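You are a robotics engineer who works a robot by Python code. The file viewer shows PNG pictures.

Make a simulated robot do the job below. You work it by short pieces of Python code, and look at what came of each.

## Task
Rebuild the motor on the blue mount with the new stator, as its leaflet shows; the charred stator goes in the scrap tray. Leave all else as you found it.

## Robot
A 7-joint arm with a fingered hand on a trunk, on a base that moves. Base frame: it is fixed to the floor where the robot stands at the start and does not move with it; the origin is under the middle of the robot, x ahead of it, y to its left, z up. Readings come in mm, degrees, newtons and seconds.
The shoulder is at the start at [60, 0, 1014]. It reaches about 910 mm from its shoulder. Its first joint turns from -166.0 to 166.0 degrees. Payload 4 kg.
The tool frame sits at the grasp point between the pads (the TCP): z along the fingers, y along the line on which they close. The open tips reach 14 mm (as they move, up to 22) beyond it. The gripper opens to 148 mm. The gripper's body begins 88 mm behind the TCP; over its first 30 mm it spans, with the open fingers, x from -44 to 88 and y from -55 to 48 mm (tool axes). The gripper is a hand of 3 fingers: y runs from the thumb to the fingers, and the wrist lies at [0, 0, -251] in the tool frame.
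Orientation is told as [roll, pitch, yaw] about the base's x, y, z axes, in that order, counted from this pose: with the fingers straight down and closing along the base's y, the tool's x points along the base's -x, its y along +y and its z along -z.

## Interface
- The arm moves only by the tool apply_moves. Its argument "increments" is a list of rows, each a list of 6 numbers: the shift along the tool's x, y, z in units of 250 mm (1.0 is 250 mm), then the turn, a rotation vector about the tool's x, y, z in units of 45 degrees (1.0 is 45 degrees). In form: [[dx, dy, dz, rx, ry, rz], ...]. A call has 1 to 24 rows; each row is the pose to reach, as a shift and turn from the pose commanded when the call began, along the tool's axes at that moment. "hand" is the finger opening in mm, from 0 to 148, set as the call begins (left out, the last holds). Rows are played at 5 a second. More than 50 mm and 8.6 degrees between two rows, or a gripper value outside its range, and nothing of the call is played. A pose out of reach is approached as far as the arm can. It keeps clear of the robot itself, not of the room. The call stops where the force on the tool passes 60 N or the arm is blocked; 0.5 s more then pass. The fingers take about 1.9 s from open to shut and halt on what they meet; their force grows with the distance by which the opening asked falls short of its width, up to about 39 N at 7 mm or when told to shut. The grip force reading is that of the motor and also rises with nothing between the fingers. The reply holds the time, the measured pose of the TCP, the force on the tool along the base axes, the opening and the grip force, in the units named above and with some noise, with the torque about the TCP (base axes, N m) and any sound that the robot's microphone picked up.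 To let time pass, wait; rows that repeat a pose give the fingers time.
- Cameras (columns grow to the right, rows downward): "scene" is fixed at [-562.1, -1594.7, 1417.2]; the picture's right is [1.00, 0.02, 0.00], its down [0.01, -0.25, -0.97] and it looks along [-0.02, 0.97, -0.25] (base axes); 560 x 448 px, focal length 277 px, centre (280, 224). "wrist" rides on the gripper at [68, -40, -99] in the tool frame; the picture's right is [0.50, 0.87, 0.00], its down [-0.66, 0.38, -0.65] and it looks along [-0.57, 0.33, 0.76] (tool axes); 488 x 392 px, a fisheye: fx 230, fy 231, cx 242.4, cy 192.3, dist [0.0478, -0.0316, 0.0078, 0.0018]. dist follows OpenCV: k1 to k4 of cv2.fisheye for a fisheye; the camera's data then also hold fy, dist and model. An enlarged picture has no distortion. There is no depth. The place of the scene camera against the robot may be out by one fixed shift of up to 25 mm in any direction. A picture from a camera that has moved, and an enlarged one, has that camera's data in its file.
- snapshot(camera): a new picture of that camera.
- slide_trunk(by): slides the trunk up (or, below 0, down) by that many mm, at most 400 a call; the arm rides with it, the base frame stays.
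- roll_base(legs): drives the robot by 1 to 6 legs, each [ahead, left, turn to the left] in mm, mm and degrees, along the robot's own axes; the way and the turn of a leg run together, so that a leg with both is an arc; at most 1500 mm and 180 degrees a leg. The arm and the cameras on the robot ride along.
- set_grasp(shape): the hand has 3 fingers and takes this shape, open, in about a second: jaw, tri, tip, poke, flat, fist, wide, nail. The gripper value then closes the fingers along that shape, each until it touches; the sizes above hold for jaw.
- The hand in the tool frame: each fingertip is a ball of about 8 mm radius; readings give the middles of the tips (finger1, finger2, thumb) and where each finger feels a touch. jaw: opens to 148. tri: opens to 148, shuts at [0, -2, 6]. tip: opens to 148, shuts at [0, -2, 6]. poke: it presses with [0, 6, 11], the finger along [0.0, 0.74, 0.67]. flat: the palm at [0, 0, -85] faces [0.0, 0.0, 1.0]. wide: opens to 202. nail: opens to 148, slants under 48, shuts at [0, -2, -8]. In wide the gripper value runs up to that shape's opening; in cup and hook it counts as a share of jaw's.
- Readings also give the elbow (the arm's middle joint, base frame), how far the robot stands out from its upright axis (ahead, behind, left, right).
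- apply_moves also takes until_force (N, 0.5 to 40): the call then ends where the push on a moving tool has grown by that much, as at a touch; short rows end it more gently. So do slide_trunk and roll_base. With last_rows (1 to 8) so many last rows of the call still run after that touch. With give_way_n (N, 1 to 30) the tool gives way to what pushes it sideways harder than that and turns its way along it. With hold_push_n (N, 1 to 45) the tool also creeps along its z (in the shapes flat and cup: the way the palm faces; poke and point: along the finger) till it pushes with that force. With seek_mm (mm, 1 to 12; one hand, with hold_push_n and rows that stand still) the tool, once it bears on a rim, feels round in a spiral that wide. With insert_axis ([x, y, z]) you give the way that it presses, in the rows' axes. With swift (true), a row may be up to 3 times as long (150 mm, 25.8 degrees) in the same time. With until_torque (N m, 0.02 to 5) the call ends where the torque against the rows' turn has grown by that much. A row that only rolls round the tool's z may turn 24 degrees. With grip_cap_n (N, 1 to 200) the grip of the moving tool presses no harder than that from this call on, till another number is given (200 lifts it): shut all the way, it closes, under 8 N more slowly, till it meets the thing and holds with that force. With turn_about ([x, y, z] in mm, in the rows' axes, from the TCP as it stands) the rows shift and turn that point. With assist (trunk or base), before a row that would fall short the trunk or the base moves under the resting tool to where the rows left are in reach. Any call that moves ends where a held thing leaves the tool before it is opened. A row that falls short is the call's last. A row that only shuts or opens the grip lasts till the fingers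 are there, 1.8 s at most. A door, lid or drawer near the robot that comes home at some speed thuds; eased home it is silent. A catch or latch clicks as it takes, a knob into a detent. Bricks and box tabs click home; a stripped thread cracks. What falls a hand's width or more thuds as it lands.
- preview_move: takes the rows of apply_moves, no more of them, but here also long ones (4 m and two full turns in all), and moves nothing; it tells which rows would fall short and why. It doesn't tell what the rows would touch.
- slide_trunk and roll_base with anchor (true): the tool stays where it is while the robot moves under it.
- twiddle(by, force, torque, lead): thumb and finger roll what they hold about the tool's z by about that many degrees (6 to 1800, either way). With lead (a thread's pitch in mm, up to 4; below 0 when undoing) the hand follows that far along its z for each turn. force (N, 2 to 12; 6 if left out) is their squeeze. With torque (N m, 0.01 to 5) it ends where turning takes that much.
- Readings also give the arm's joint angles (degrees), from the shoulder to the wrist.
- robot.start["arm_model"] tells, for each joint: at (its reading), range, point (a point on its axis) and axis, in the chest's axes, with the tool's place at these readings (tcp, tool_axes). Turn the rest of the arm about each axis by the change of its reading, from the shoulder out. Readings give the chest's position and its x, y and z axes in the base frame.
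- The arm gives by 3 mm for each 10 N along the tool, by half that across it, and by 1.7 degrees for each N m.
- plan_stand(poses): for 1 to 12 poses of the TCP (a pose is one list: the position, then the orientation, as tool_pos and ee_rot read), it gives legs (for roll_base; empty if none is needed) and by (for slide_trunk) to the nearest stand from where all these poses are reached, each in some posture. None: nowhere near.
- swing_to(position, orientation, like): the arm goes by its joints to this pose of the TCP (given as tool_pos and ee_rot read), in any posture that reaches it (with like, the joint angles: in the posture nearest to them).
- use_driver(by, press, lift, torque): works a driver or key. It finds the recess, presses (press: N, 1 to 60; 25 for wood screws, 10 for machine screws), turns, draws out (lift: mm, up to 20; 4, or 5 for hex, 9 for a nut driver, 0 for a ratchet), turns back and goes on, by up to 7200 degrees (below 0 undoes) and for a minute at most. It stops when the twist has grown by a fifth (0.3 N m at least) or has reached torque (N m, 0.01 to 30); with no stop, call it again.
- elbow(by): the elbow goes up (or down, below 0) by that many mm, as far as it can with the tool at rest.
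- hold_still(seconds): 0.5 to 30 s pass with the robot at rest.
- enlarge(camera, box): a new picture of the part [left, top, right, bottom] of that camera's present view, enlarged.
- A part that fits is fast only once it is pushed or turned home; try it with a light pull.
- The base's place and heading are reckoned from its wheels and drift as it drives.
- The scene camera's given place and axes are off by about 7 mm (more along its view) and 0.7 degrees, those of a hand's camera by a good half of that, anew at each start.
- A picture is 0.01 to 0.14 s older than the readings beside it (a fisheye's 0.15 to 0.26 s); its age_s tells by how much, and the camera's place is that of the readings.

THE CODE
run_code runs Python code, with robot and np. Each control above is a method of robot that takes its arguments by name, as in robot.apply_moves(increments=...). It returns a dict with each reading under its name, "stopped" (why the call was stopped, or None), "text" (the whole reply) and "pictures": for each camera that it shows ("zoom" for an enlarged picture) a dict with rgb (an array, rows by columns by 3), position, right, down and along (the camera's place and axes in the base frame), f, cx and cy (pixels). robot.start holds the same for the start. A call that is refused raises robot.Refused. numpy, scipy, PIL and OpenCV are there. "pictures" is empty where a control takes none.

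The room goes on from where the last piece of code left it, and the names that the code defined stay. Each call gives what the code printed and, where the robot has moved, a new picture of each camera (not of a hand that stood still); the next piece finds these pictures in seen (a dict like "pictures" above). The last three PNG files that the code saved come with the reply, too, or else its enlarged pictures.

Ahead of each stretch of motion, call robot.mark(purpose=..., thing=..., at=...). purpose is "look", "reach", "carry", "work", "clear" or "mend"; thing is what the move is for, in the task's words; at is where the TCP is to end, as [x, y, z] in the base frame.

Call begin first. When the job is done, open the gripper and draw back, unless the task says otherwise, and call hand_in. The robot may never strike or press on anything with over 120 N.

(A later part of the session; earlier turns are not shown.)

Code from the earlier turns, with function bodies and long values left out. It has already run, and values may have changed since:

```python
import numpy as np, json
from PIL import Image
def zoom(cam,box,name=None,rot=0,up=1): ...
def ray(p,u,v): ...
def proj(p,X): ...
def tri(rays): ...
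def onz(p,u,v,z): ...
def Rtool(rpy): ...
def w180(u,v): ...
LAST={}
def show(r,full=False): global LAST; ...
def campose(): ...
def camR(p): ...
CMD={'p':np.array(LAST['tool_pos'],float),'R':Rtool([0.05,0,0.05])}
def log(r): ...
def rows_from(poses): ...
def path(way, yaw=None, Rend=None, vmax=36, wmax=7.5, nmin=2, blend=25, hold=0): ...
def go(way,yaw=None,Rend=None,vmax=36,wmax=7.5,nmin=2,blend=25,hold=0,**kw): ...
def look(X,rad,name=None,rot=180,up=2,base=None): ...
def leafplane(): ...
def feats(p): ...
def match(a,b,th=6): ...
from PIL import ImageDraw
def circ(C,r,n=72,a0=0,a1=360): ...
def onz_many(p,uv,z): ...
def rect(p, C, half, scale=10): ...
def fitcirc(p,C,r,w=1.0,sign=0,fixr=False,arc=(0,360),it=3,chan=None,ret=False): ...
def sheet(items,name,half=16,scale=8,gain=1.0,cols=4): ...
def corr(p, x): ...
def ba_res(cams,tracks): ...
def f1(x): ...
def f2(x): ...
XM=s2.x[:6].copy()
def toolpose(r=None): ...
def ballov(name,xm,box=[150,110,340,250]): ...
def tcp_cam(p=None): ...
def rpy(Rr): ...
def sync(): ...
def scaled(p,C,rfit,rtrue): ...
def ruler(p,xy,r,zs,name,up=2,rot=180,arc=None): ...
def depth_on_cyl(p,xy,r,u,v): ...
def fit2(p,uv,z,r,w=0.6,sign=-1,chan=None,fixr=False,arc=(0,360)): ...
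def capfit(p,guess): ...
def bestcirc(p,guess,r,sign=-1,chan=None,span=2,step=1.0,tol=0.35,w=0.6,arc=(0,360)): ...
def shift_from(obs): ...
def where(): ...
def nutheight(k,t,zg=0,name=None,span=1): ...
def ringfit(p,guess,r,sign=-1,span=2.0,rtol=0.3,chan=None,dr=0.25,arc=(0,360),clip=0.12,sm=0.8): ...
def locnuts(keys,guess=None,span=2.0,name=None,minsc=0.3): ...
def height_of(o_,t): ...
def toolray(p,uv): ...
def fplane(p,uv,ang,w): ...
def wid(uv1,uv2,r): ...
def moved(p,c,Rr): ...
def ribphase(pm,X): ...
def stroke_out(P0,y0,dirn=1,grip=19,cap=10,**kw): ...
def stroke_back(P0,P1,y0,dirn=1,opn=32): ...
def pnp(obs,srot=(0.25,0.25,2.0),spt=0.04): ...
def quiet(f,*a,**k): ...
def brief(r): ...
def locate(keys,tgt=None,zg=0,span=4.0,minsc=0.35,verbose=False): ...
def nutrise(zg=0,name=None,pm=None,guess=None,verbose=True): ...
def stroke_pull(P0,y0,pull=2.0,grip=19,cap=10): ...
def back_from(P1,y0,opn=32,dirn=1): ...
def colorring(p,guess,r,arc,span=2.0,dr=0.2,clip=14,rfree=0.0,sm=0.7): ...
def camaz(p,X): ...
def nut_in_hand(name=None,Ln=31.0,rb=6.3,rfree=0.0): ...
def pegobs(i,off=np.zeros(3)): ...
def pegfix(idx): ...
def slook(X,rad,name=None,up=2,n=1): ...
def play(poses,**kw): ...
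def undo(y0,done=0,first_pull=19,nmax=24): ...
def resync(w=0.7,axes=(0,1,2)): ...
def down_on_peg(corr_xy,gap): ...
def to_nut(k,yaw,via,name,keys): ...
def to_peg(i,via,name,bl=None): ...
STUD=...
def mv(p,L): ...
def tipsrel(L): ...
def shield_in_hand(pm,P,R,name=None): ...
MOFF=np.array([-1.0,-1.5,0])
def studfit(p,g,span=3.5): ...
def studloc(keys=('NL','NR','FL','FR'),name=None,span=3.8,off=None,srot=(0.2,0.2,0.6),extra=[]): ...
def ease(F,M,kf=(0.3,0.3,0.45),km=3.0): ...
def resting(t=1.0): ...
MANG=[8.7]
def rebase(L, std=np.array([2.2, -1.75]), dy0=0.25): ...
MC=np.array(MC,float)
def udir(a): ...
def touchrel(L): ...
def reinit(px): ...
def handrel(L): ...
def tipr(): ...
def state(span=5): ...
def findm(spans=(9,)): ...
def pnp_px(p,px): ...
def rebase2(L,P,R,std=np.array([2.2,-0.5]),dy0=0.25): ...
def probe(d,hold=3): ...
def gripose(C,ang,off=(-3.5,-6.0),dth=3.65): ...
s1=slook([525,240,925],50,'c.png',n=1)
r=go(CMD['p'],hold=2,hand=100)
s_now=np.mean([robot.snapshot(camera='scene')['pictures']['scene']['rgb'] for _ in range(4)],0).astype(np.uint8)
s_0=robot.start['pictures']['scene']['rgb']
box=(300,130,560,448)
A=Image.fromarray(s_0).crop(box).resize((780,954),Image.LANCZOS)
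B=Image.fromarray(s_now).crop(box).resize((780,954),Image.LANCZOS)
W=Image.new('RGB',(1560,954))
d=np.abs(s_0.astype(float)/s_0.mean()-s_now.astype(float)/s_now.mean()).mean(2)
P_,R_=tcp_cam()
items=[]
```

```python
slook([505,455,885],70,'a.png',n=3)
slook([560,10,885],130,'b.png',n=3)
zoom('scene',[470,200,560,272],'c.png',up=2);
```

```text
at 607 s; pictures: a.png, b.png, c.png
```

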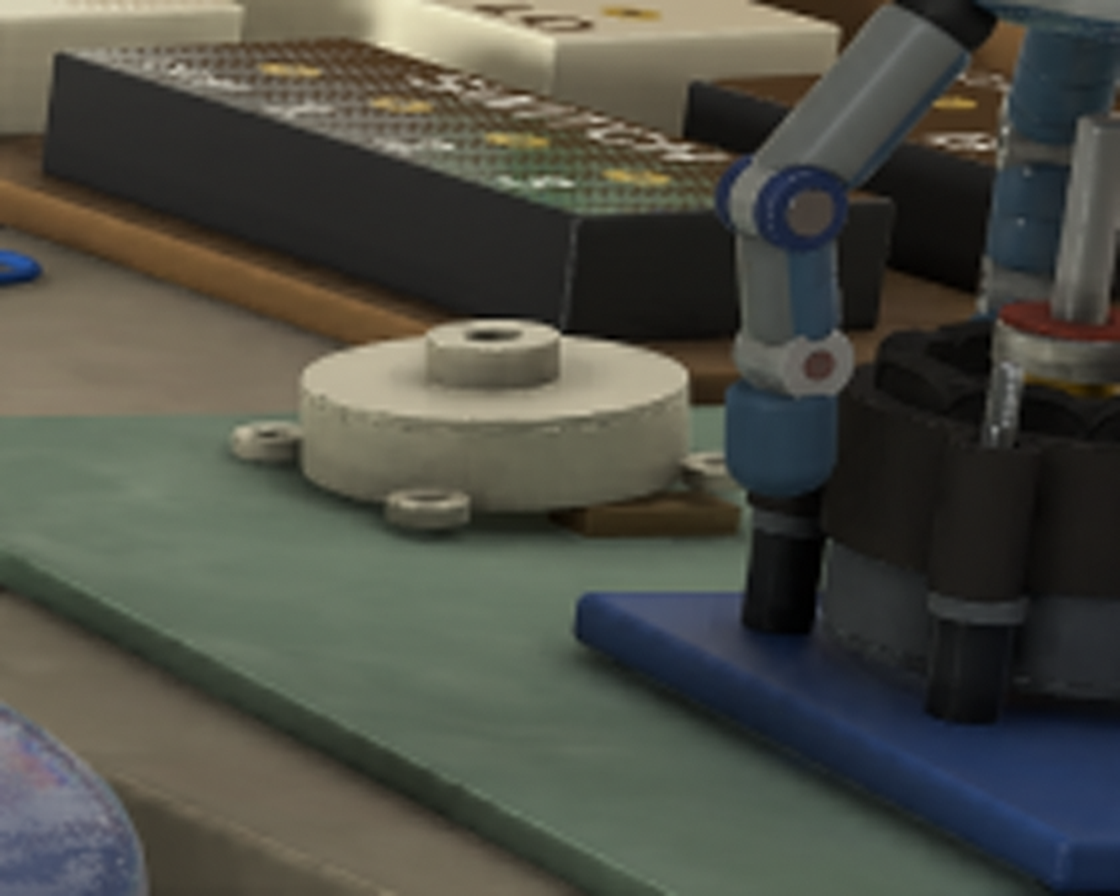

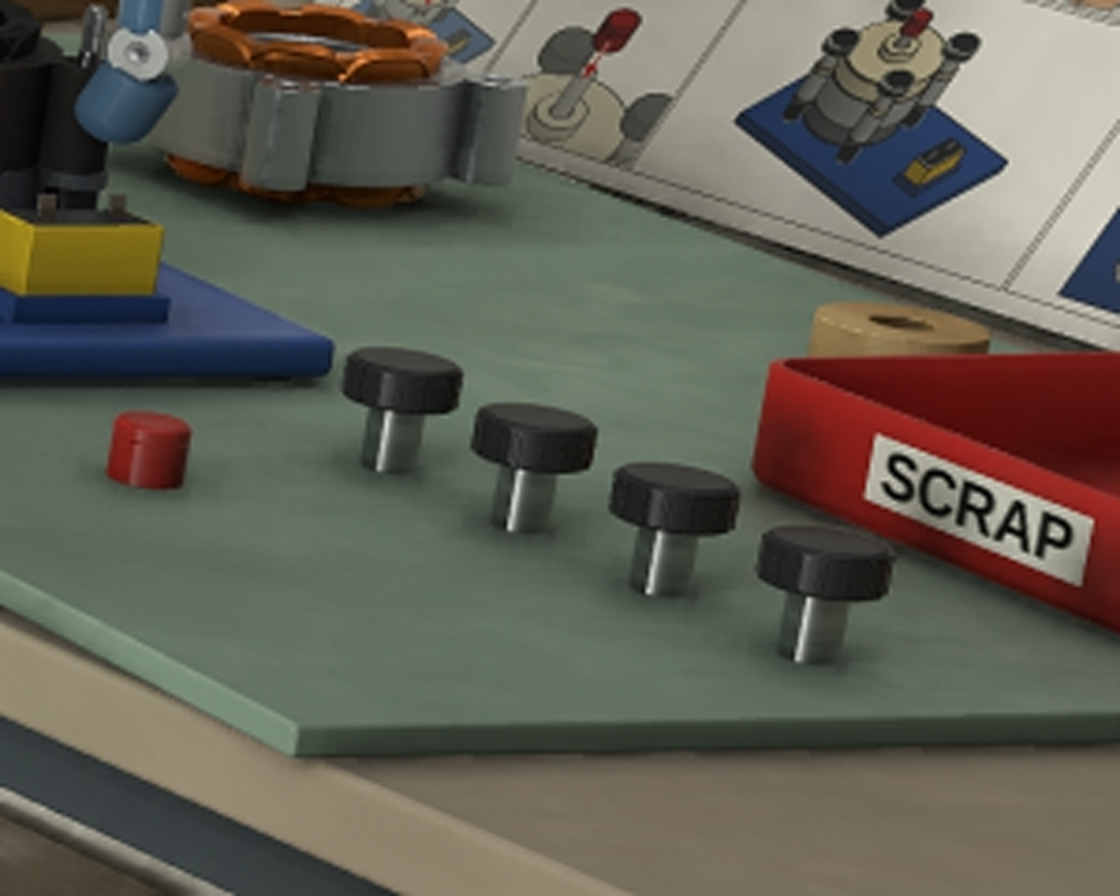

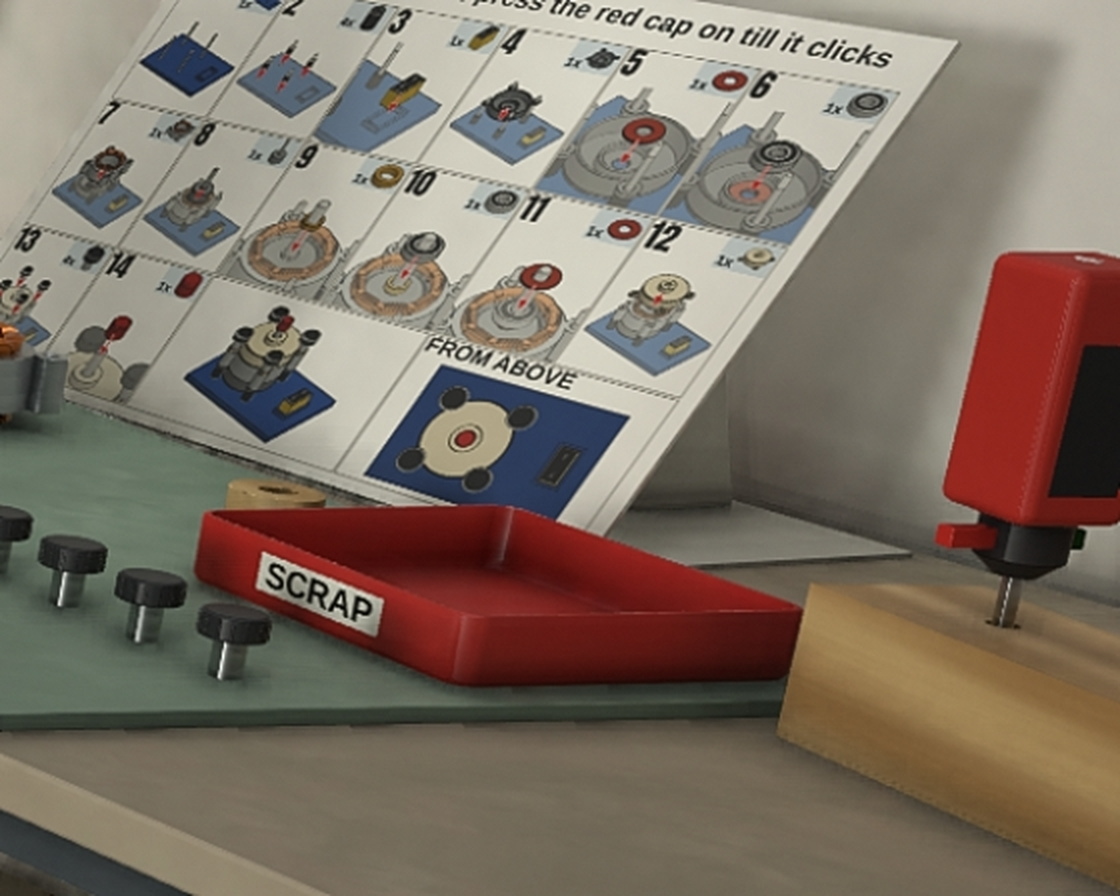

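```python
L=studloc(span=6,srot=(0.2,0.2,5));P_,R_=tcp_cam();rebase2(L,P_,R_,std=np.array([1.9,0.3]),dy0=0.0)
L=studloc(span=4)
items=[]
for k in ('NL','NR','FL'):
    g=np.r_[STUD[k][:2],939.];pm=mv(corr(look(g+MOFF,16),XM),L);items.append((k,pm,g,(2.6,3.4,8.3)))
for nm,z,rr,rad in (('top',1000,(4,5),14),('washer',957.5,(5,14.7),24)):
    g=np.r_[MC,z];pm=mv(corr(look(g+MOFF,rad),XM),L);items.append((nm,pm,g,rr))
sheet(items[:3],'a.png',half=11,scale=20,gain=2.0)
sheet(items[3:],'b.png',half=18,scale=16,gain=1.3)
g=np.r_[MC,939.];pm=mv(corr(look(g+MOFF,55),XM),L);sheet([('core',pm,g,(22.3,23.5,39.8))],'c.png',half=45,scale=11,gain=2.0)
```

```text
in motor frame [507.01 259.6  939.36] [ -0.12  -0.1  -82.  ] n 3 e 0.013 cmd-motor [ 1.9  -0.13 -5.36] ['NL 0.84', 'NR 0.72', 'FL 0.75', 'FR 0.18']
rebased -0.8873255881242272 [514.26 263.16] [np.float64(1.3075789496763282)]
   in motor frame [509.63 258.62 939.35] [ -0.12  -0.11 -82.9 ] n 3 e 0.015 cmd-motor [-0.71  0.85 -5.35] ['NL 0.85', 'NR 0.74', 'FL 0.96', 'FR 0.15']
at 607 s; pictures: a.png, b.png, c.png
```

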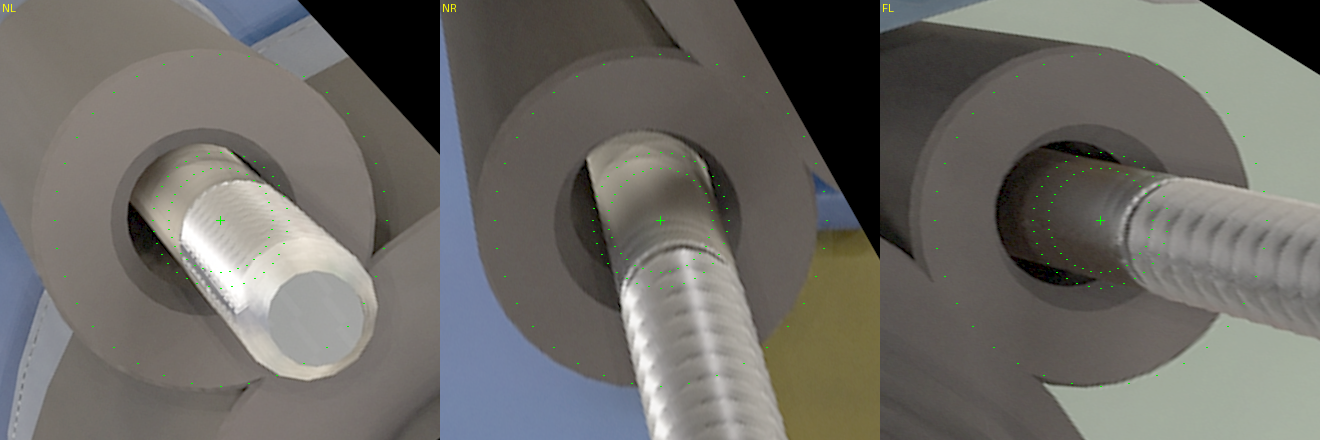

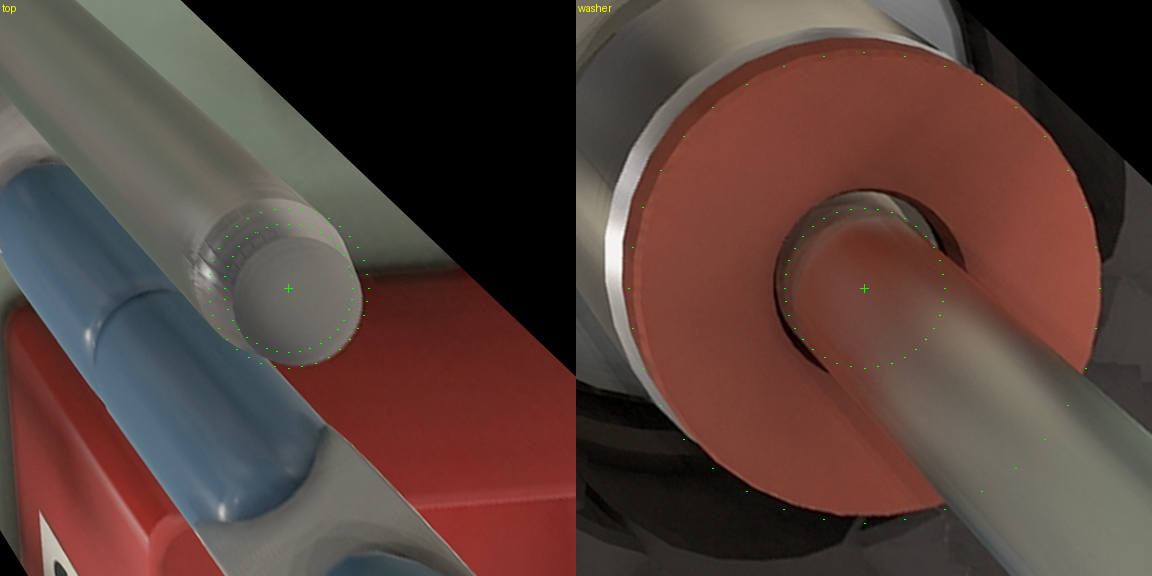

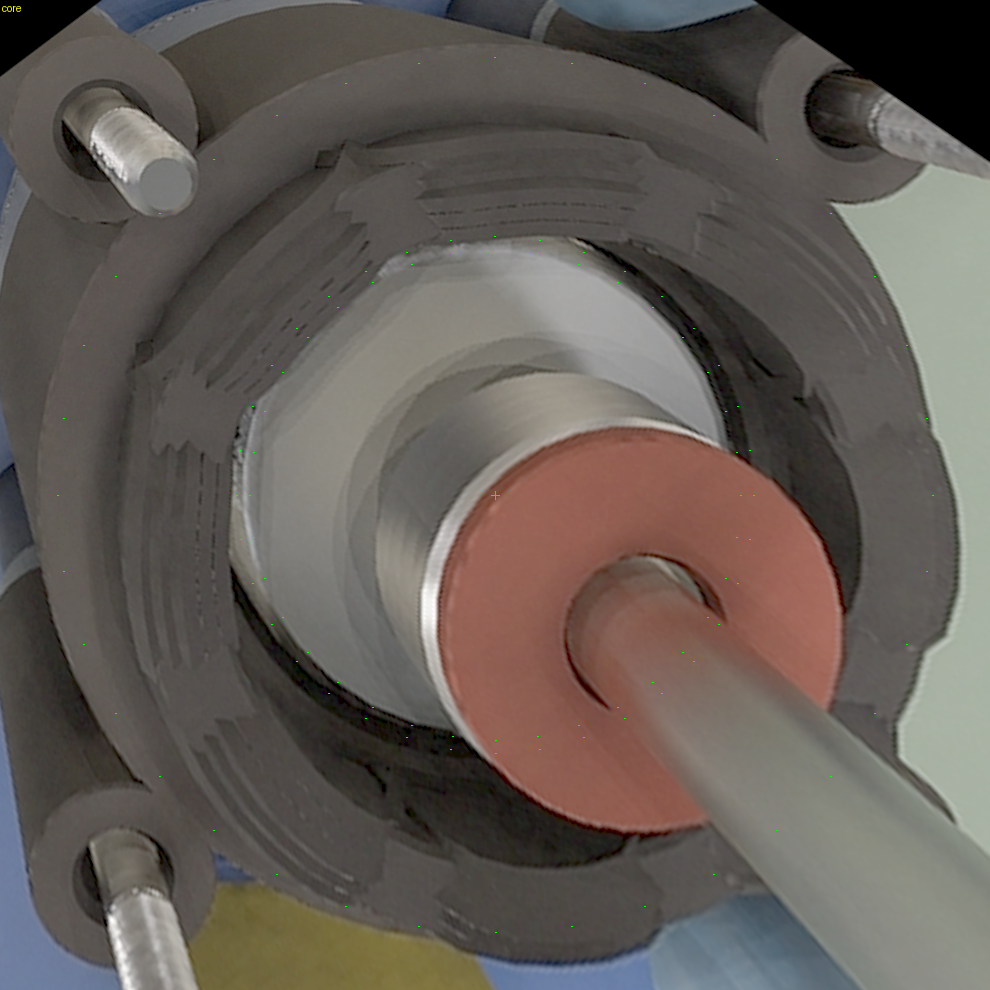

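```python
def overlay(p,Pt,Rt,tips,name,up=2,shift=(0,0)):
    im=Image.fromarray(p['rgb']).resize((560*up,448*up),Image.LANCZOS);d=ImageDraw.Draw(im)
    f=lambda X:proj(p,np.array(X,float))*up+np.array(shift)
    def dots(U,c):
        for u,v in U: d.ellipse((u-1,v-1,u+1,v+1),fill=c)
    a=np.radians(np.arange(0,360,6))
    for z in (905,939): dots(f(np.c_[MC[0]+39.8*np.cos(a),MC[1]+39.8*np.sin(a),0*a+z]),(255,255,0))
    dots(f([*STUD.values(),[*MC,1000]]),(255,0,0))
    for t in tips:
        C=Pt+Rt@np.array(t);w=C-p['position'];w/=np.linalg.norm(w);e1=np.cross(w,[0,0,1]);e1/=np.linalg.norm(e1);e2=np.cross(w,e1)
        dots(f(C+8*(np.outer(np.cos(a),e1)+np.outer(np.sin(a),e2))),(0,255,0));dots(f([C]),(0,255,0))
    im.save(name)
overlay(s1,np.array([508.3,258.7,934.9]),Rtool([-0.1,0,-83.1]),[[38.3,28.6,6.3],[-33.8,18.9,5.9],[-0.9,-36.6,2.8]],'a.png')
s2=slook([525,240,925],50,None,n=2)
overlay(s2,L['P'],L['R'],LAST['fingertips'],'b.png')
```

```text
at 607 s; pictures: a.png, b.png
```

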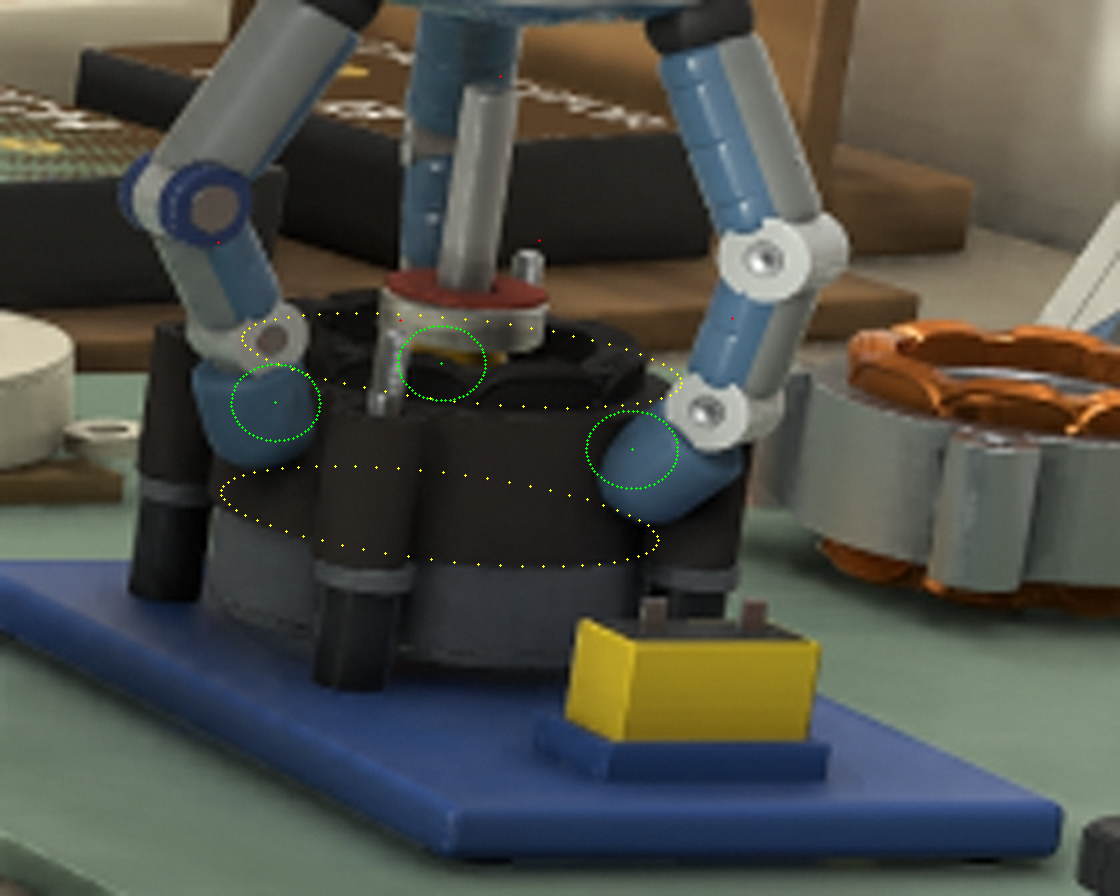

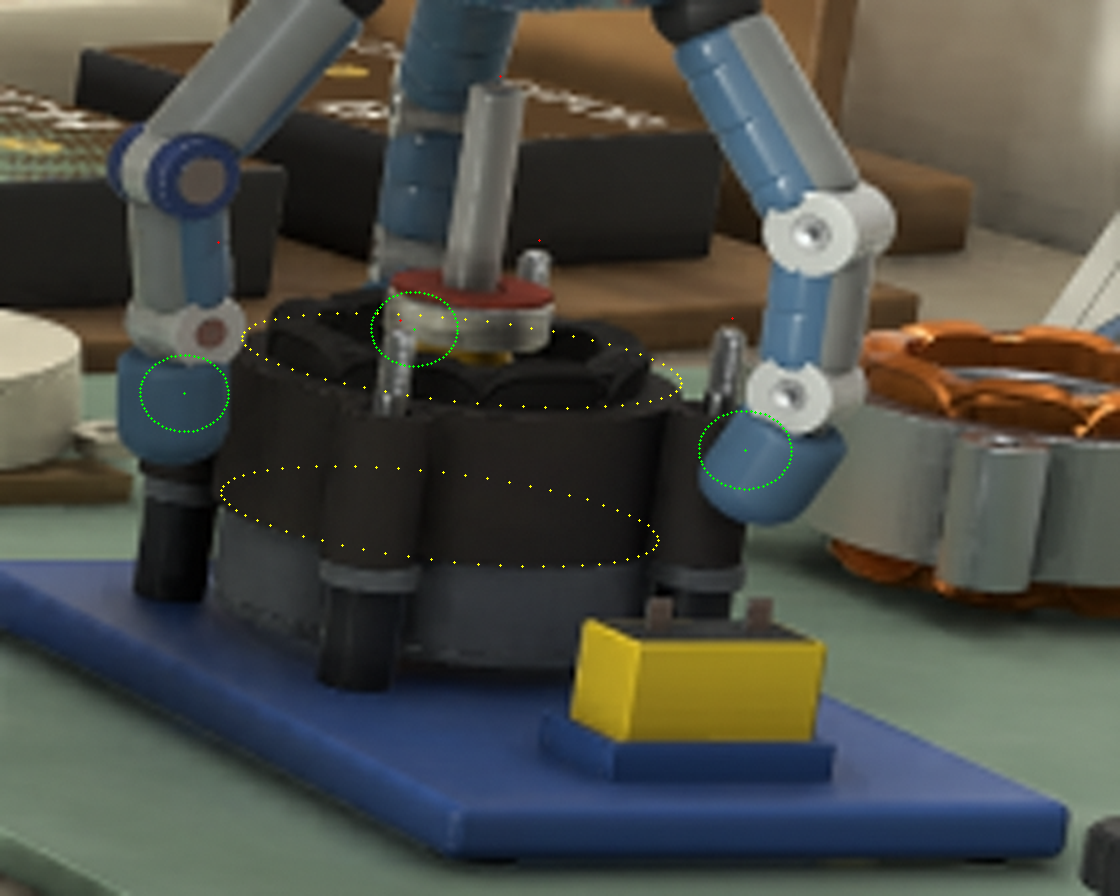

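```python
robot.mark(purpose='reach',thing='charred stator',at=[510,259,918])
r=go([510.2,258.9,918.5],yaw=-84.0,vmax=5,until_force=5)
if not r['stopped']:
    r=go(CMD['p'],hold=2,hand=50);tipr()
    robot.mark(purpose='carry',thing='charred stator',at=[510,259,943])
    r=play([(CMD['p']+[0,0,25],CMD['R'])]);tipr()
    sA=slook([525,240,925],50,'a.png',n=1)
    sB=slook([525,240,925],50,'b.png',n=1)
```

```text
clock: 608.1 | tool_pos: [510.3, 258.0, 918.9] | ee_rot: [-0.1, 0.0, -83.4] | contact_force: [0.4, 0.1, 0.4] | moment: [-0.05, 0.04, -0.01] | finger_gap: 100.5 | gripper_force: 0.1
clock: 610.2 | tool_pos: [509.0, 259.5, 926.1] | ee_rot: [0.5, -0.2, -83.4] | contact_force: [-4.9, -0.9, 17.4] | mean force: [-2.69, 0.57, 11.38] | moment: [-0.1, -0.14, -0.05] | finger_gap: 66.9 | gripper_force: 39.5
   tips r [49.4, 41.7, 32.9] z [5.2, 4.8, 2.6]
clock: 611.6 | tool_pos: [509.5, 258.9, 942.8] | ee_rot: [-0.3, -0.2, -83.2] | contact_force: [-2.6, 0.9, -8.3] | moment: [-0.09, 0.08, 0.13] | finger_gap: 66.0 | gripper_force: 39.1 | touch: [[43.7, 17.5, 5.0], [-34.2, 22.9, 5.7], [0.0, -32.4, 3.3]]
   tips r [47.4, 41.6, 32.9] z [6.1, 6.0, 2.6]
at 612 s; pictures: scene, wrist, a.png, b.png
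```

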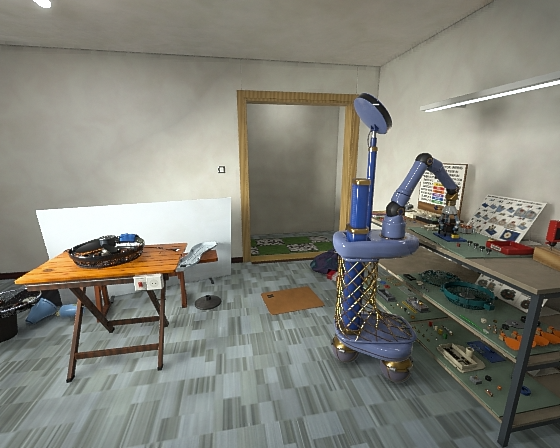

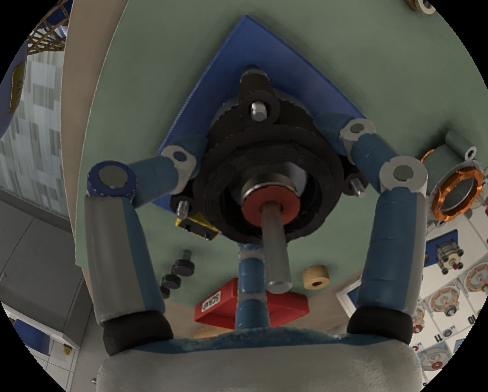

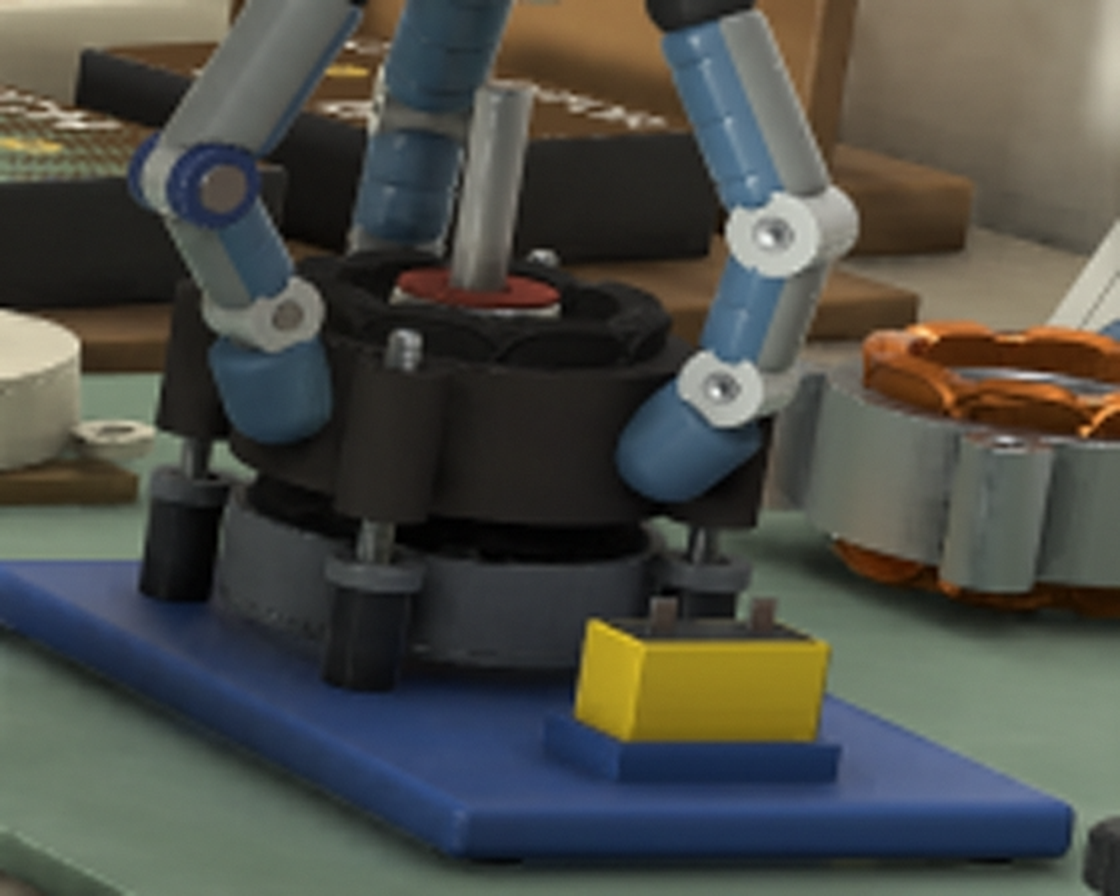

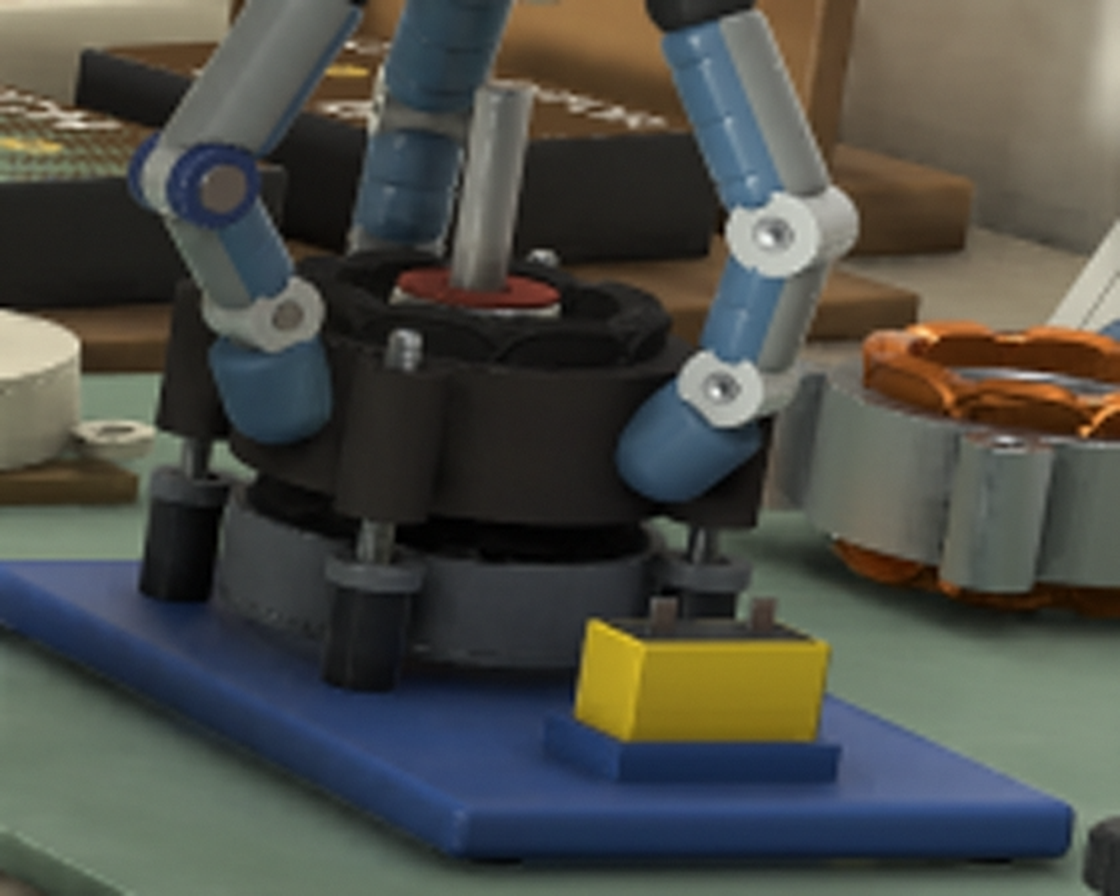

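```python
robot.mark(purpose='carry',thing='charred stator',at=[735,-10,905])
r=go(CMD['p']+[-0.5,0.2,52],vmax=16,hold=2);tipr()
sA=slook([520,250,965],90,'a.png',n=1)
look([MC[0],MC[1],985],75,'b.png');
```

```text
clock: 613.9 | tool_pos: [510.8, 257.2, 993.4] | ee_rot: [-0.2, -0.2, -83.4] | contact_force: [0.5, 0.6, -8.9] | mean force: [0.25, -0.08, -8.49] | moment: [-0.01, 0.08, 0.0] | finger_gap: 65.9 | gripper_force: 39.1 | touch: [[42.1, 17.6, 5.5], [-34.7, 20.4, 5.9], [-0.3, -31.4, 3.6]]
   tips r [47.7, 41.6, 31.6] z [6.1, 6.0, 2.8]
at 614 s; pictures: scene, wrist, a.png, b.png
```

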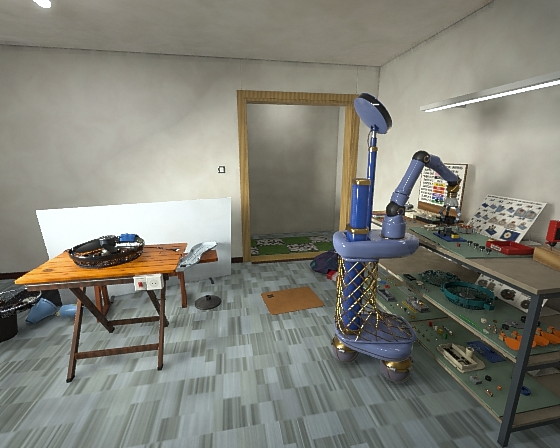

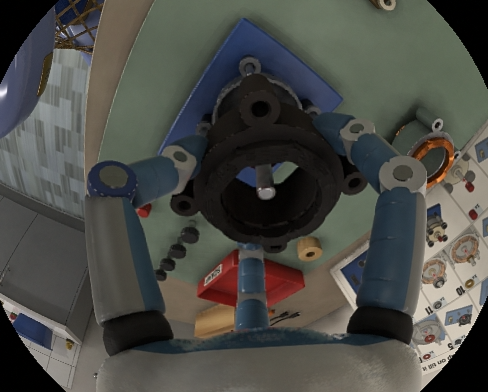

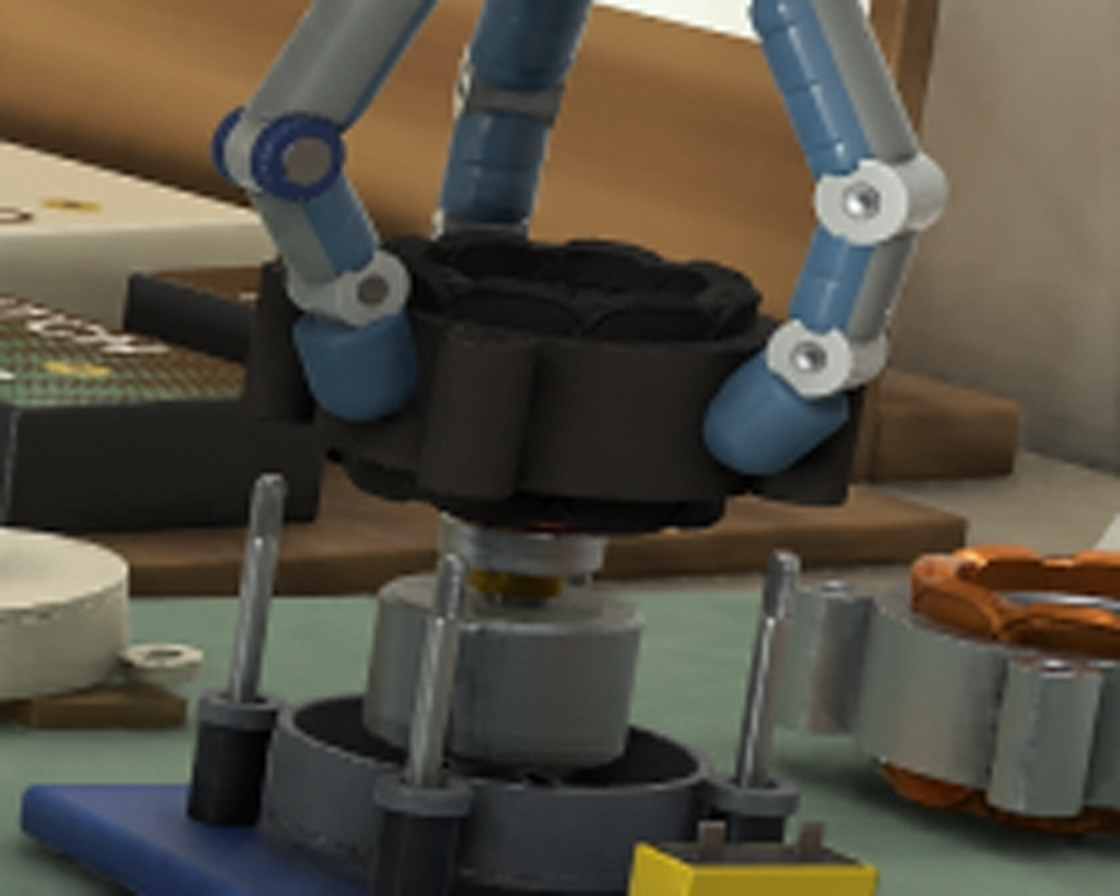

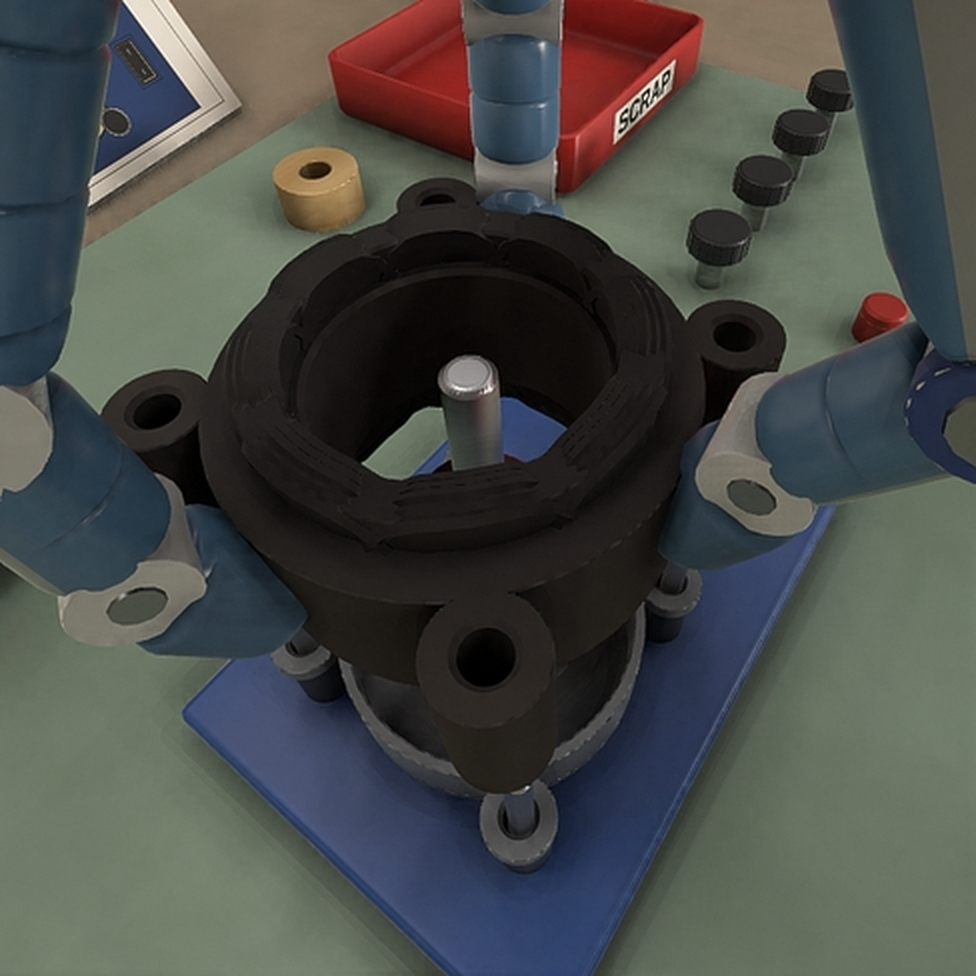

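```python
pt=corr(look([725,-15,890],150,'a.png'),XM)
st=slook([725,-15,885],130,'b.png',n=2)
```

```text
at 614 s; pictures: a.png, b.png
```

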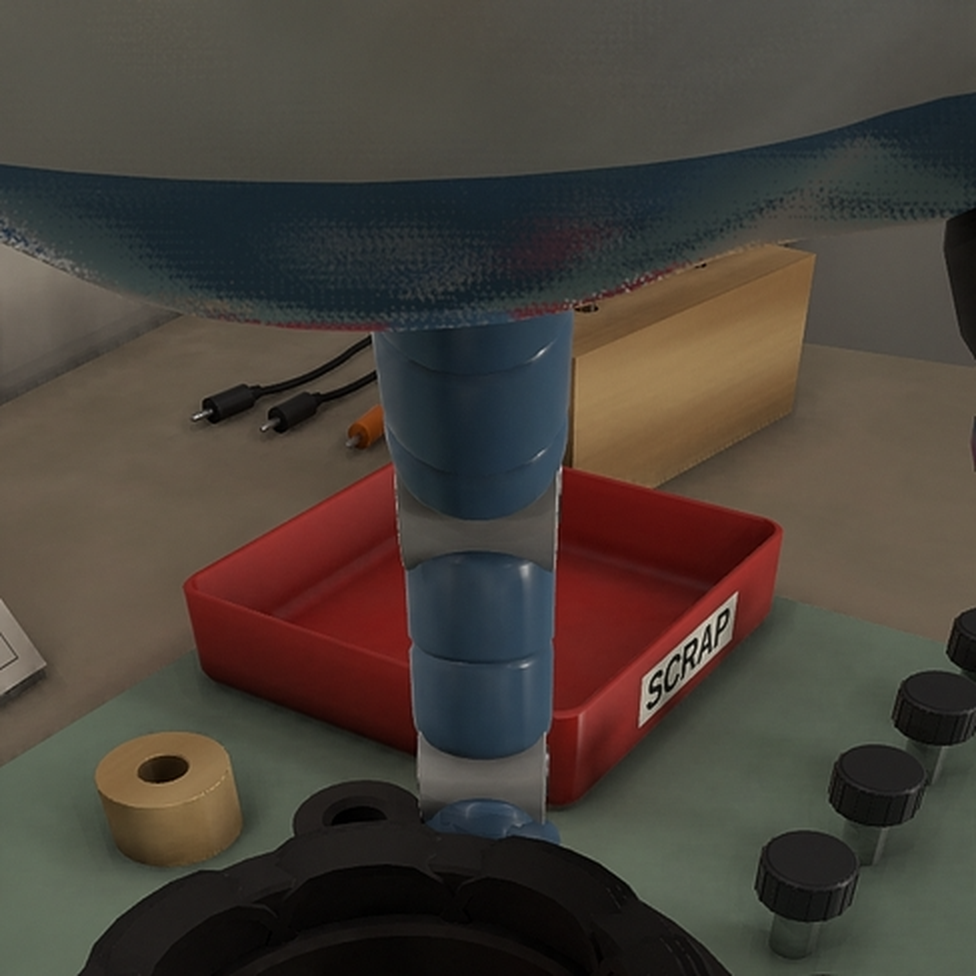

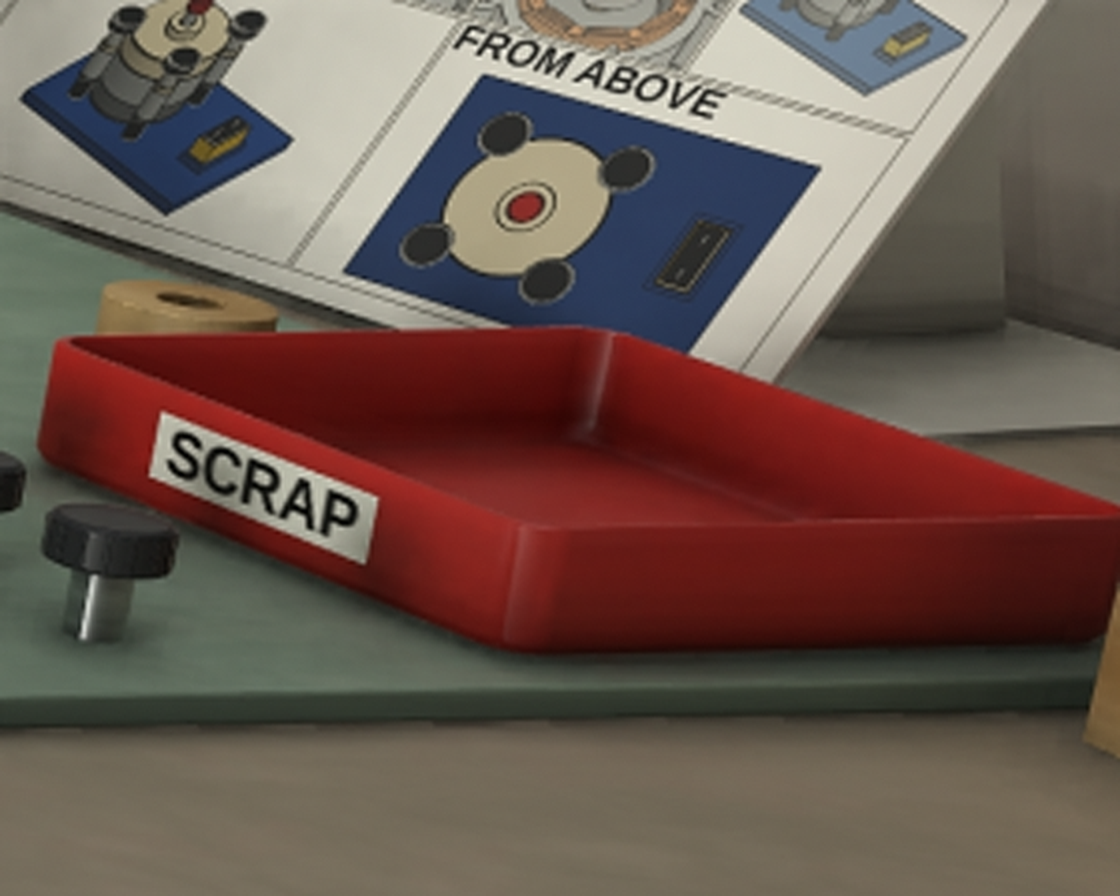

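```python
cs={}
for k,a,b in (('NL',(572,716),(62,340)),('NR',(778,524),(522,527)),('FL',(188,582),(607,330))):
    X,e=tri([ray(pt,*w180(*a)),ray(st,b[0]/2,b[1]/2)]);cs[k]=X;print(k,X,e,onz(pt,*w180(*a),894),onz(st,b[0]/2,b[1]/2,894))
TR=(cs['NR']+cs['FL'])/2;print(TR)
for xy in ((715,-15),(725,-20),(705,-10)):
    for yw in (-84,-100):
        P=[(CMD['p']+[0,0,60],CMD['R']),(np.array([*xy,1000.]),Rtool([0,0,yw])),(np.array([*xy,905.]),Rtool([0,0,yw]))]
        print(xy,yw,robot.preview_move(increments=rows_from(P))['text'][:300])
```

```text
NL [637.96  57.23 899.2 ] [0.2, 0.2] [643.09  49.9  894.  ] [649.45  73.21 894.  ]
NR [649.69 -90.94 899.28] [1.79, 1.79] [ 657.46 -105.73  894.  ] [657.52 -79.83 894.  ]
FL [790.47  68.94 899.67] [1.51, 1.51] [803.4   59.61 894.  ] [801.01  82.84 894.  ]
[720.08 -11.   899.48]
(715, -15) -84 every row is in reach
fingertips at the last pose, as now bent (base frame): [[730.0, 31.0, 897.0], [743.0, -47.0, 897.0], [686.0, -18.0, 900.0]]
(715, -15) -100 every row is in reach
fingertips at the last pose, as now bent (base frame): [[742.0, 26.0, 897.0], [733.0, -53.0, 897.0], [686.0, -9.0, 900.0]]
(725, -20) -84 every row is in reach
fingertips at the last pose, as now bent (base frame): [[740.0, 26.0, 897.0], [753.0, -52.0, 897.0], [696.0, -23.0, 900.0]]
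(725, -20) -100 every row is in reach
fingertips at the last pose, as now bent (base frame): [[752.0, 21.0, 897.0], [743.0, -57.0, 897.0], [696.0, -14.0, 900.0]]
(705, -10) -84 every row is in reach
fingertips at the last pose, as now bent (base frame): [[720.0, 36.0, 897.0], [733.0, -42.0, 897.0], [676.0, -13.0, 900.0]]
(705, -10) -100 every row is in reach
fingertips at the last pose, as now bent (base frame): [[732.0, 31.0, 897.0], [723.0, -48.0, 897.0], [676.0, -4.0, 900.0]]
at 614 s; pictures: scene, wrist
```

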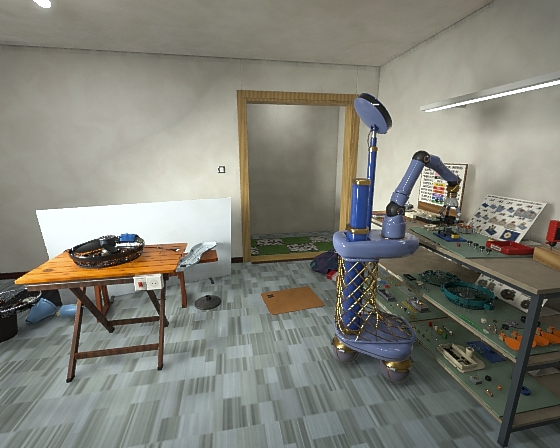

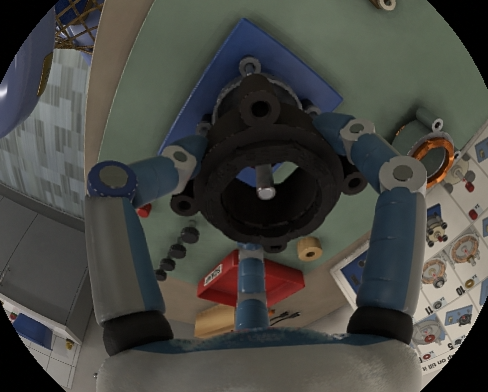

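```python
robot.mark(purpose='carry',thing='charred stator',at=[717,-19,906])
p0=CMD['p'].copy()
r=go([[p0[0],p0[1],1075],[717,-19,1040],[717,-19,950]],vmax=30,blend=[22,70],hold=1);tipr()
pt2=corr(look([722,-14,885],125,'a.png'),XM)
slook([725,-15,905],130,'b.png',n=2);
```

```text
clock: 618.8 | tool_pos: [720.9, -19.6, 946.8] | ee_rot: [-0.2, -0.2, -83.4] | contact_force: [-1.1, 0.0, -8.5] | moment: [-0.03, 0.07, -0.01] | finger_gap: 66.0 | gripper_force: 39.6 | touch: [[43.2, 17.7, 6.5], [-35.1, 21.9, 6.6], [0.3, -30.7, 3.0]]
   tips r [47.9, 41.6, 31.6] z [5.5, 6.0, 2.8]
at 619 s; pictures: scene, wrist, a.png, b.png
```

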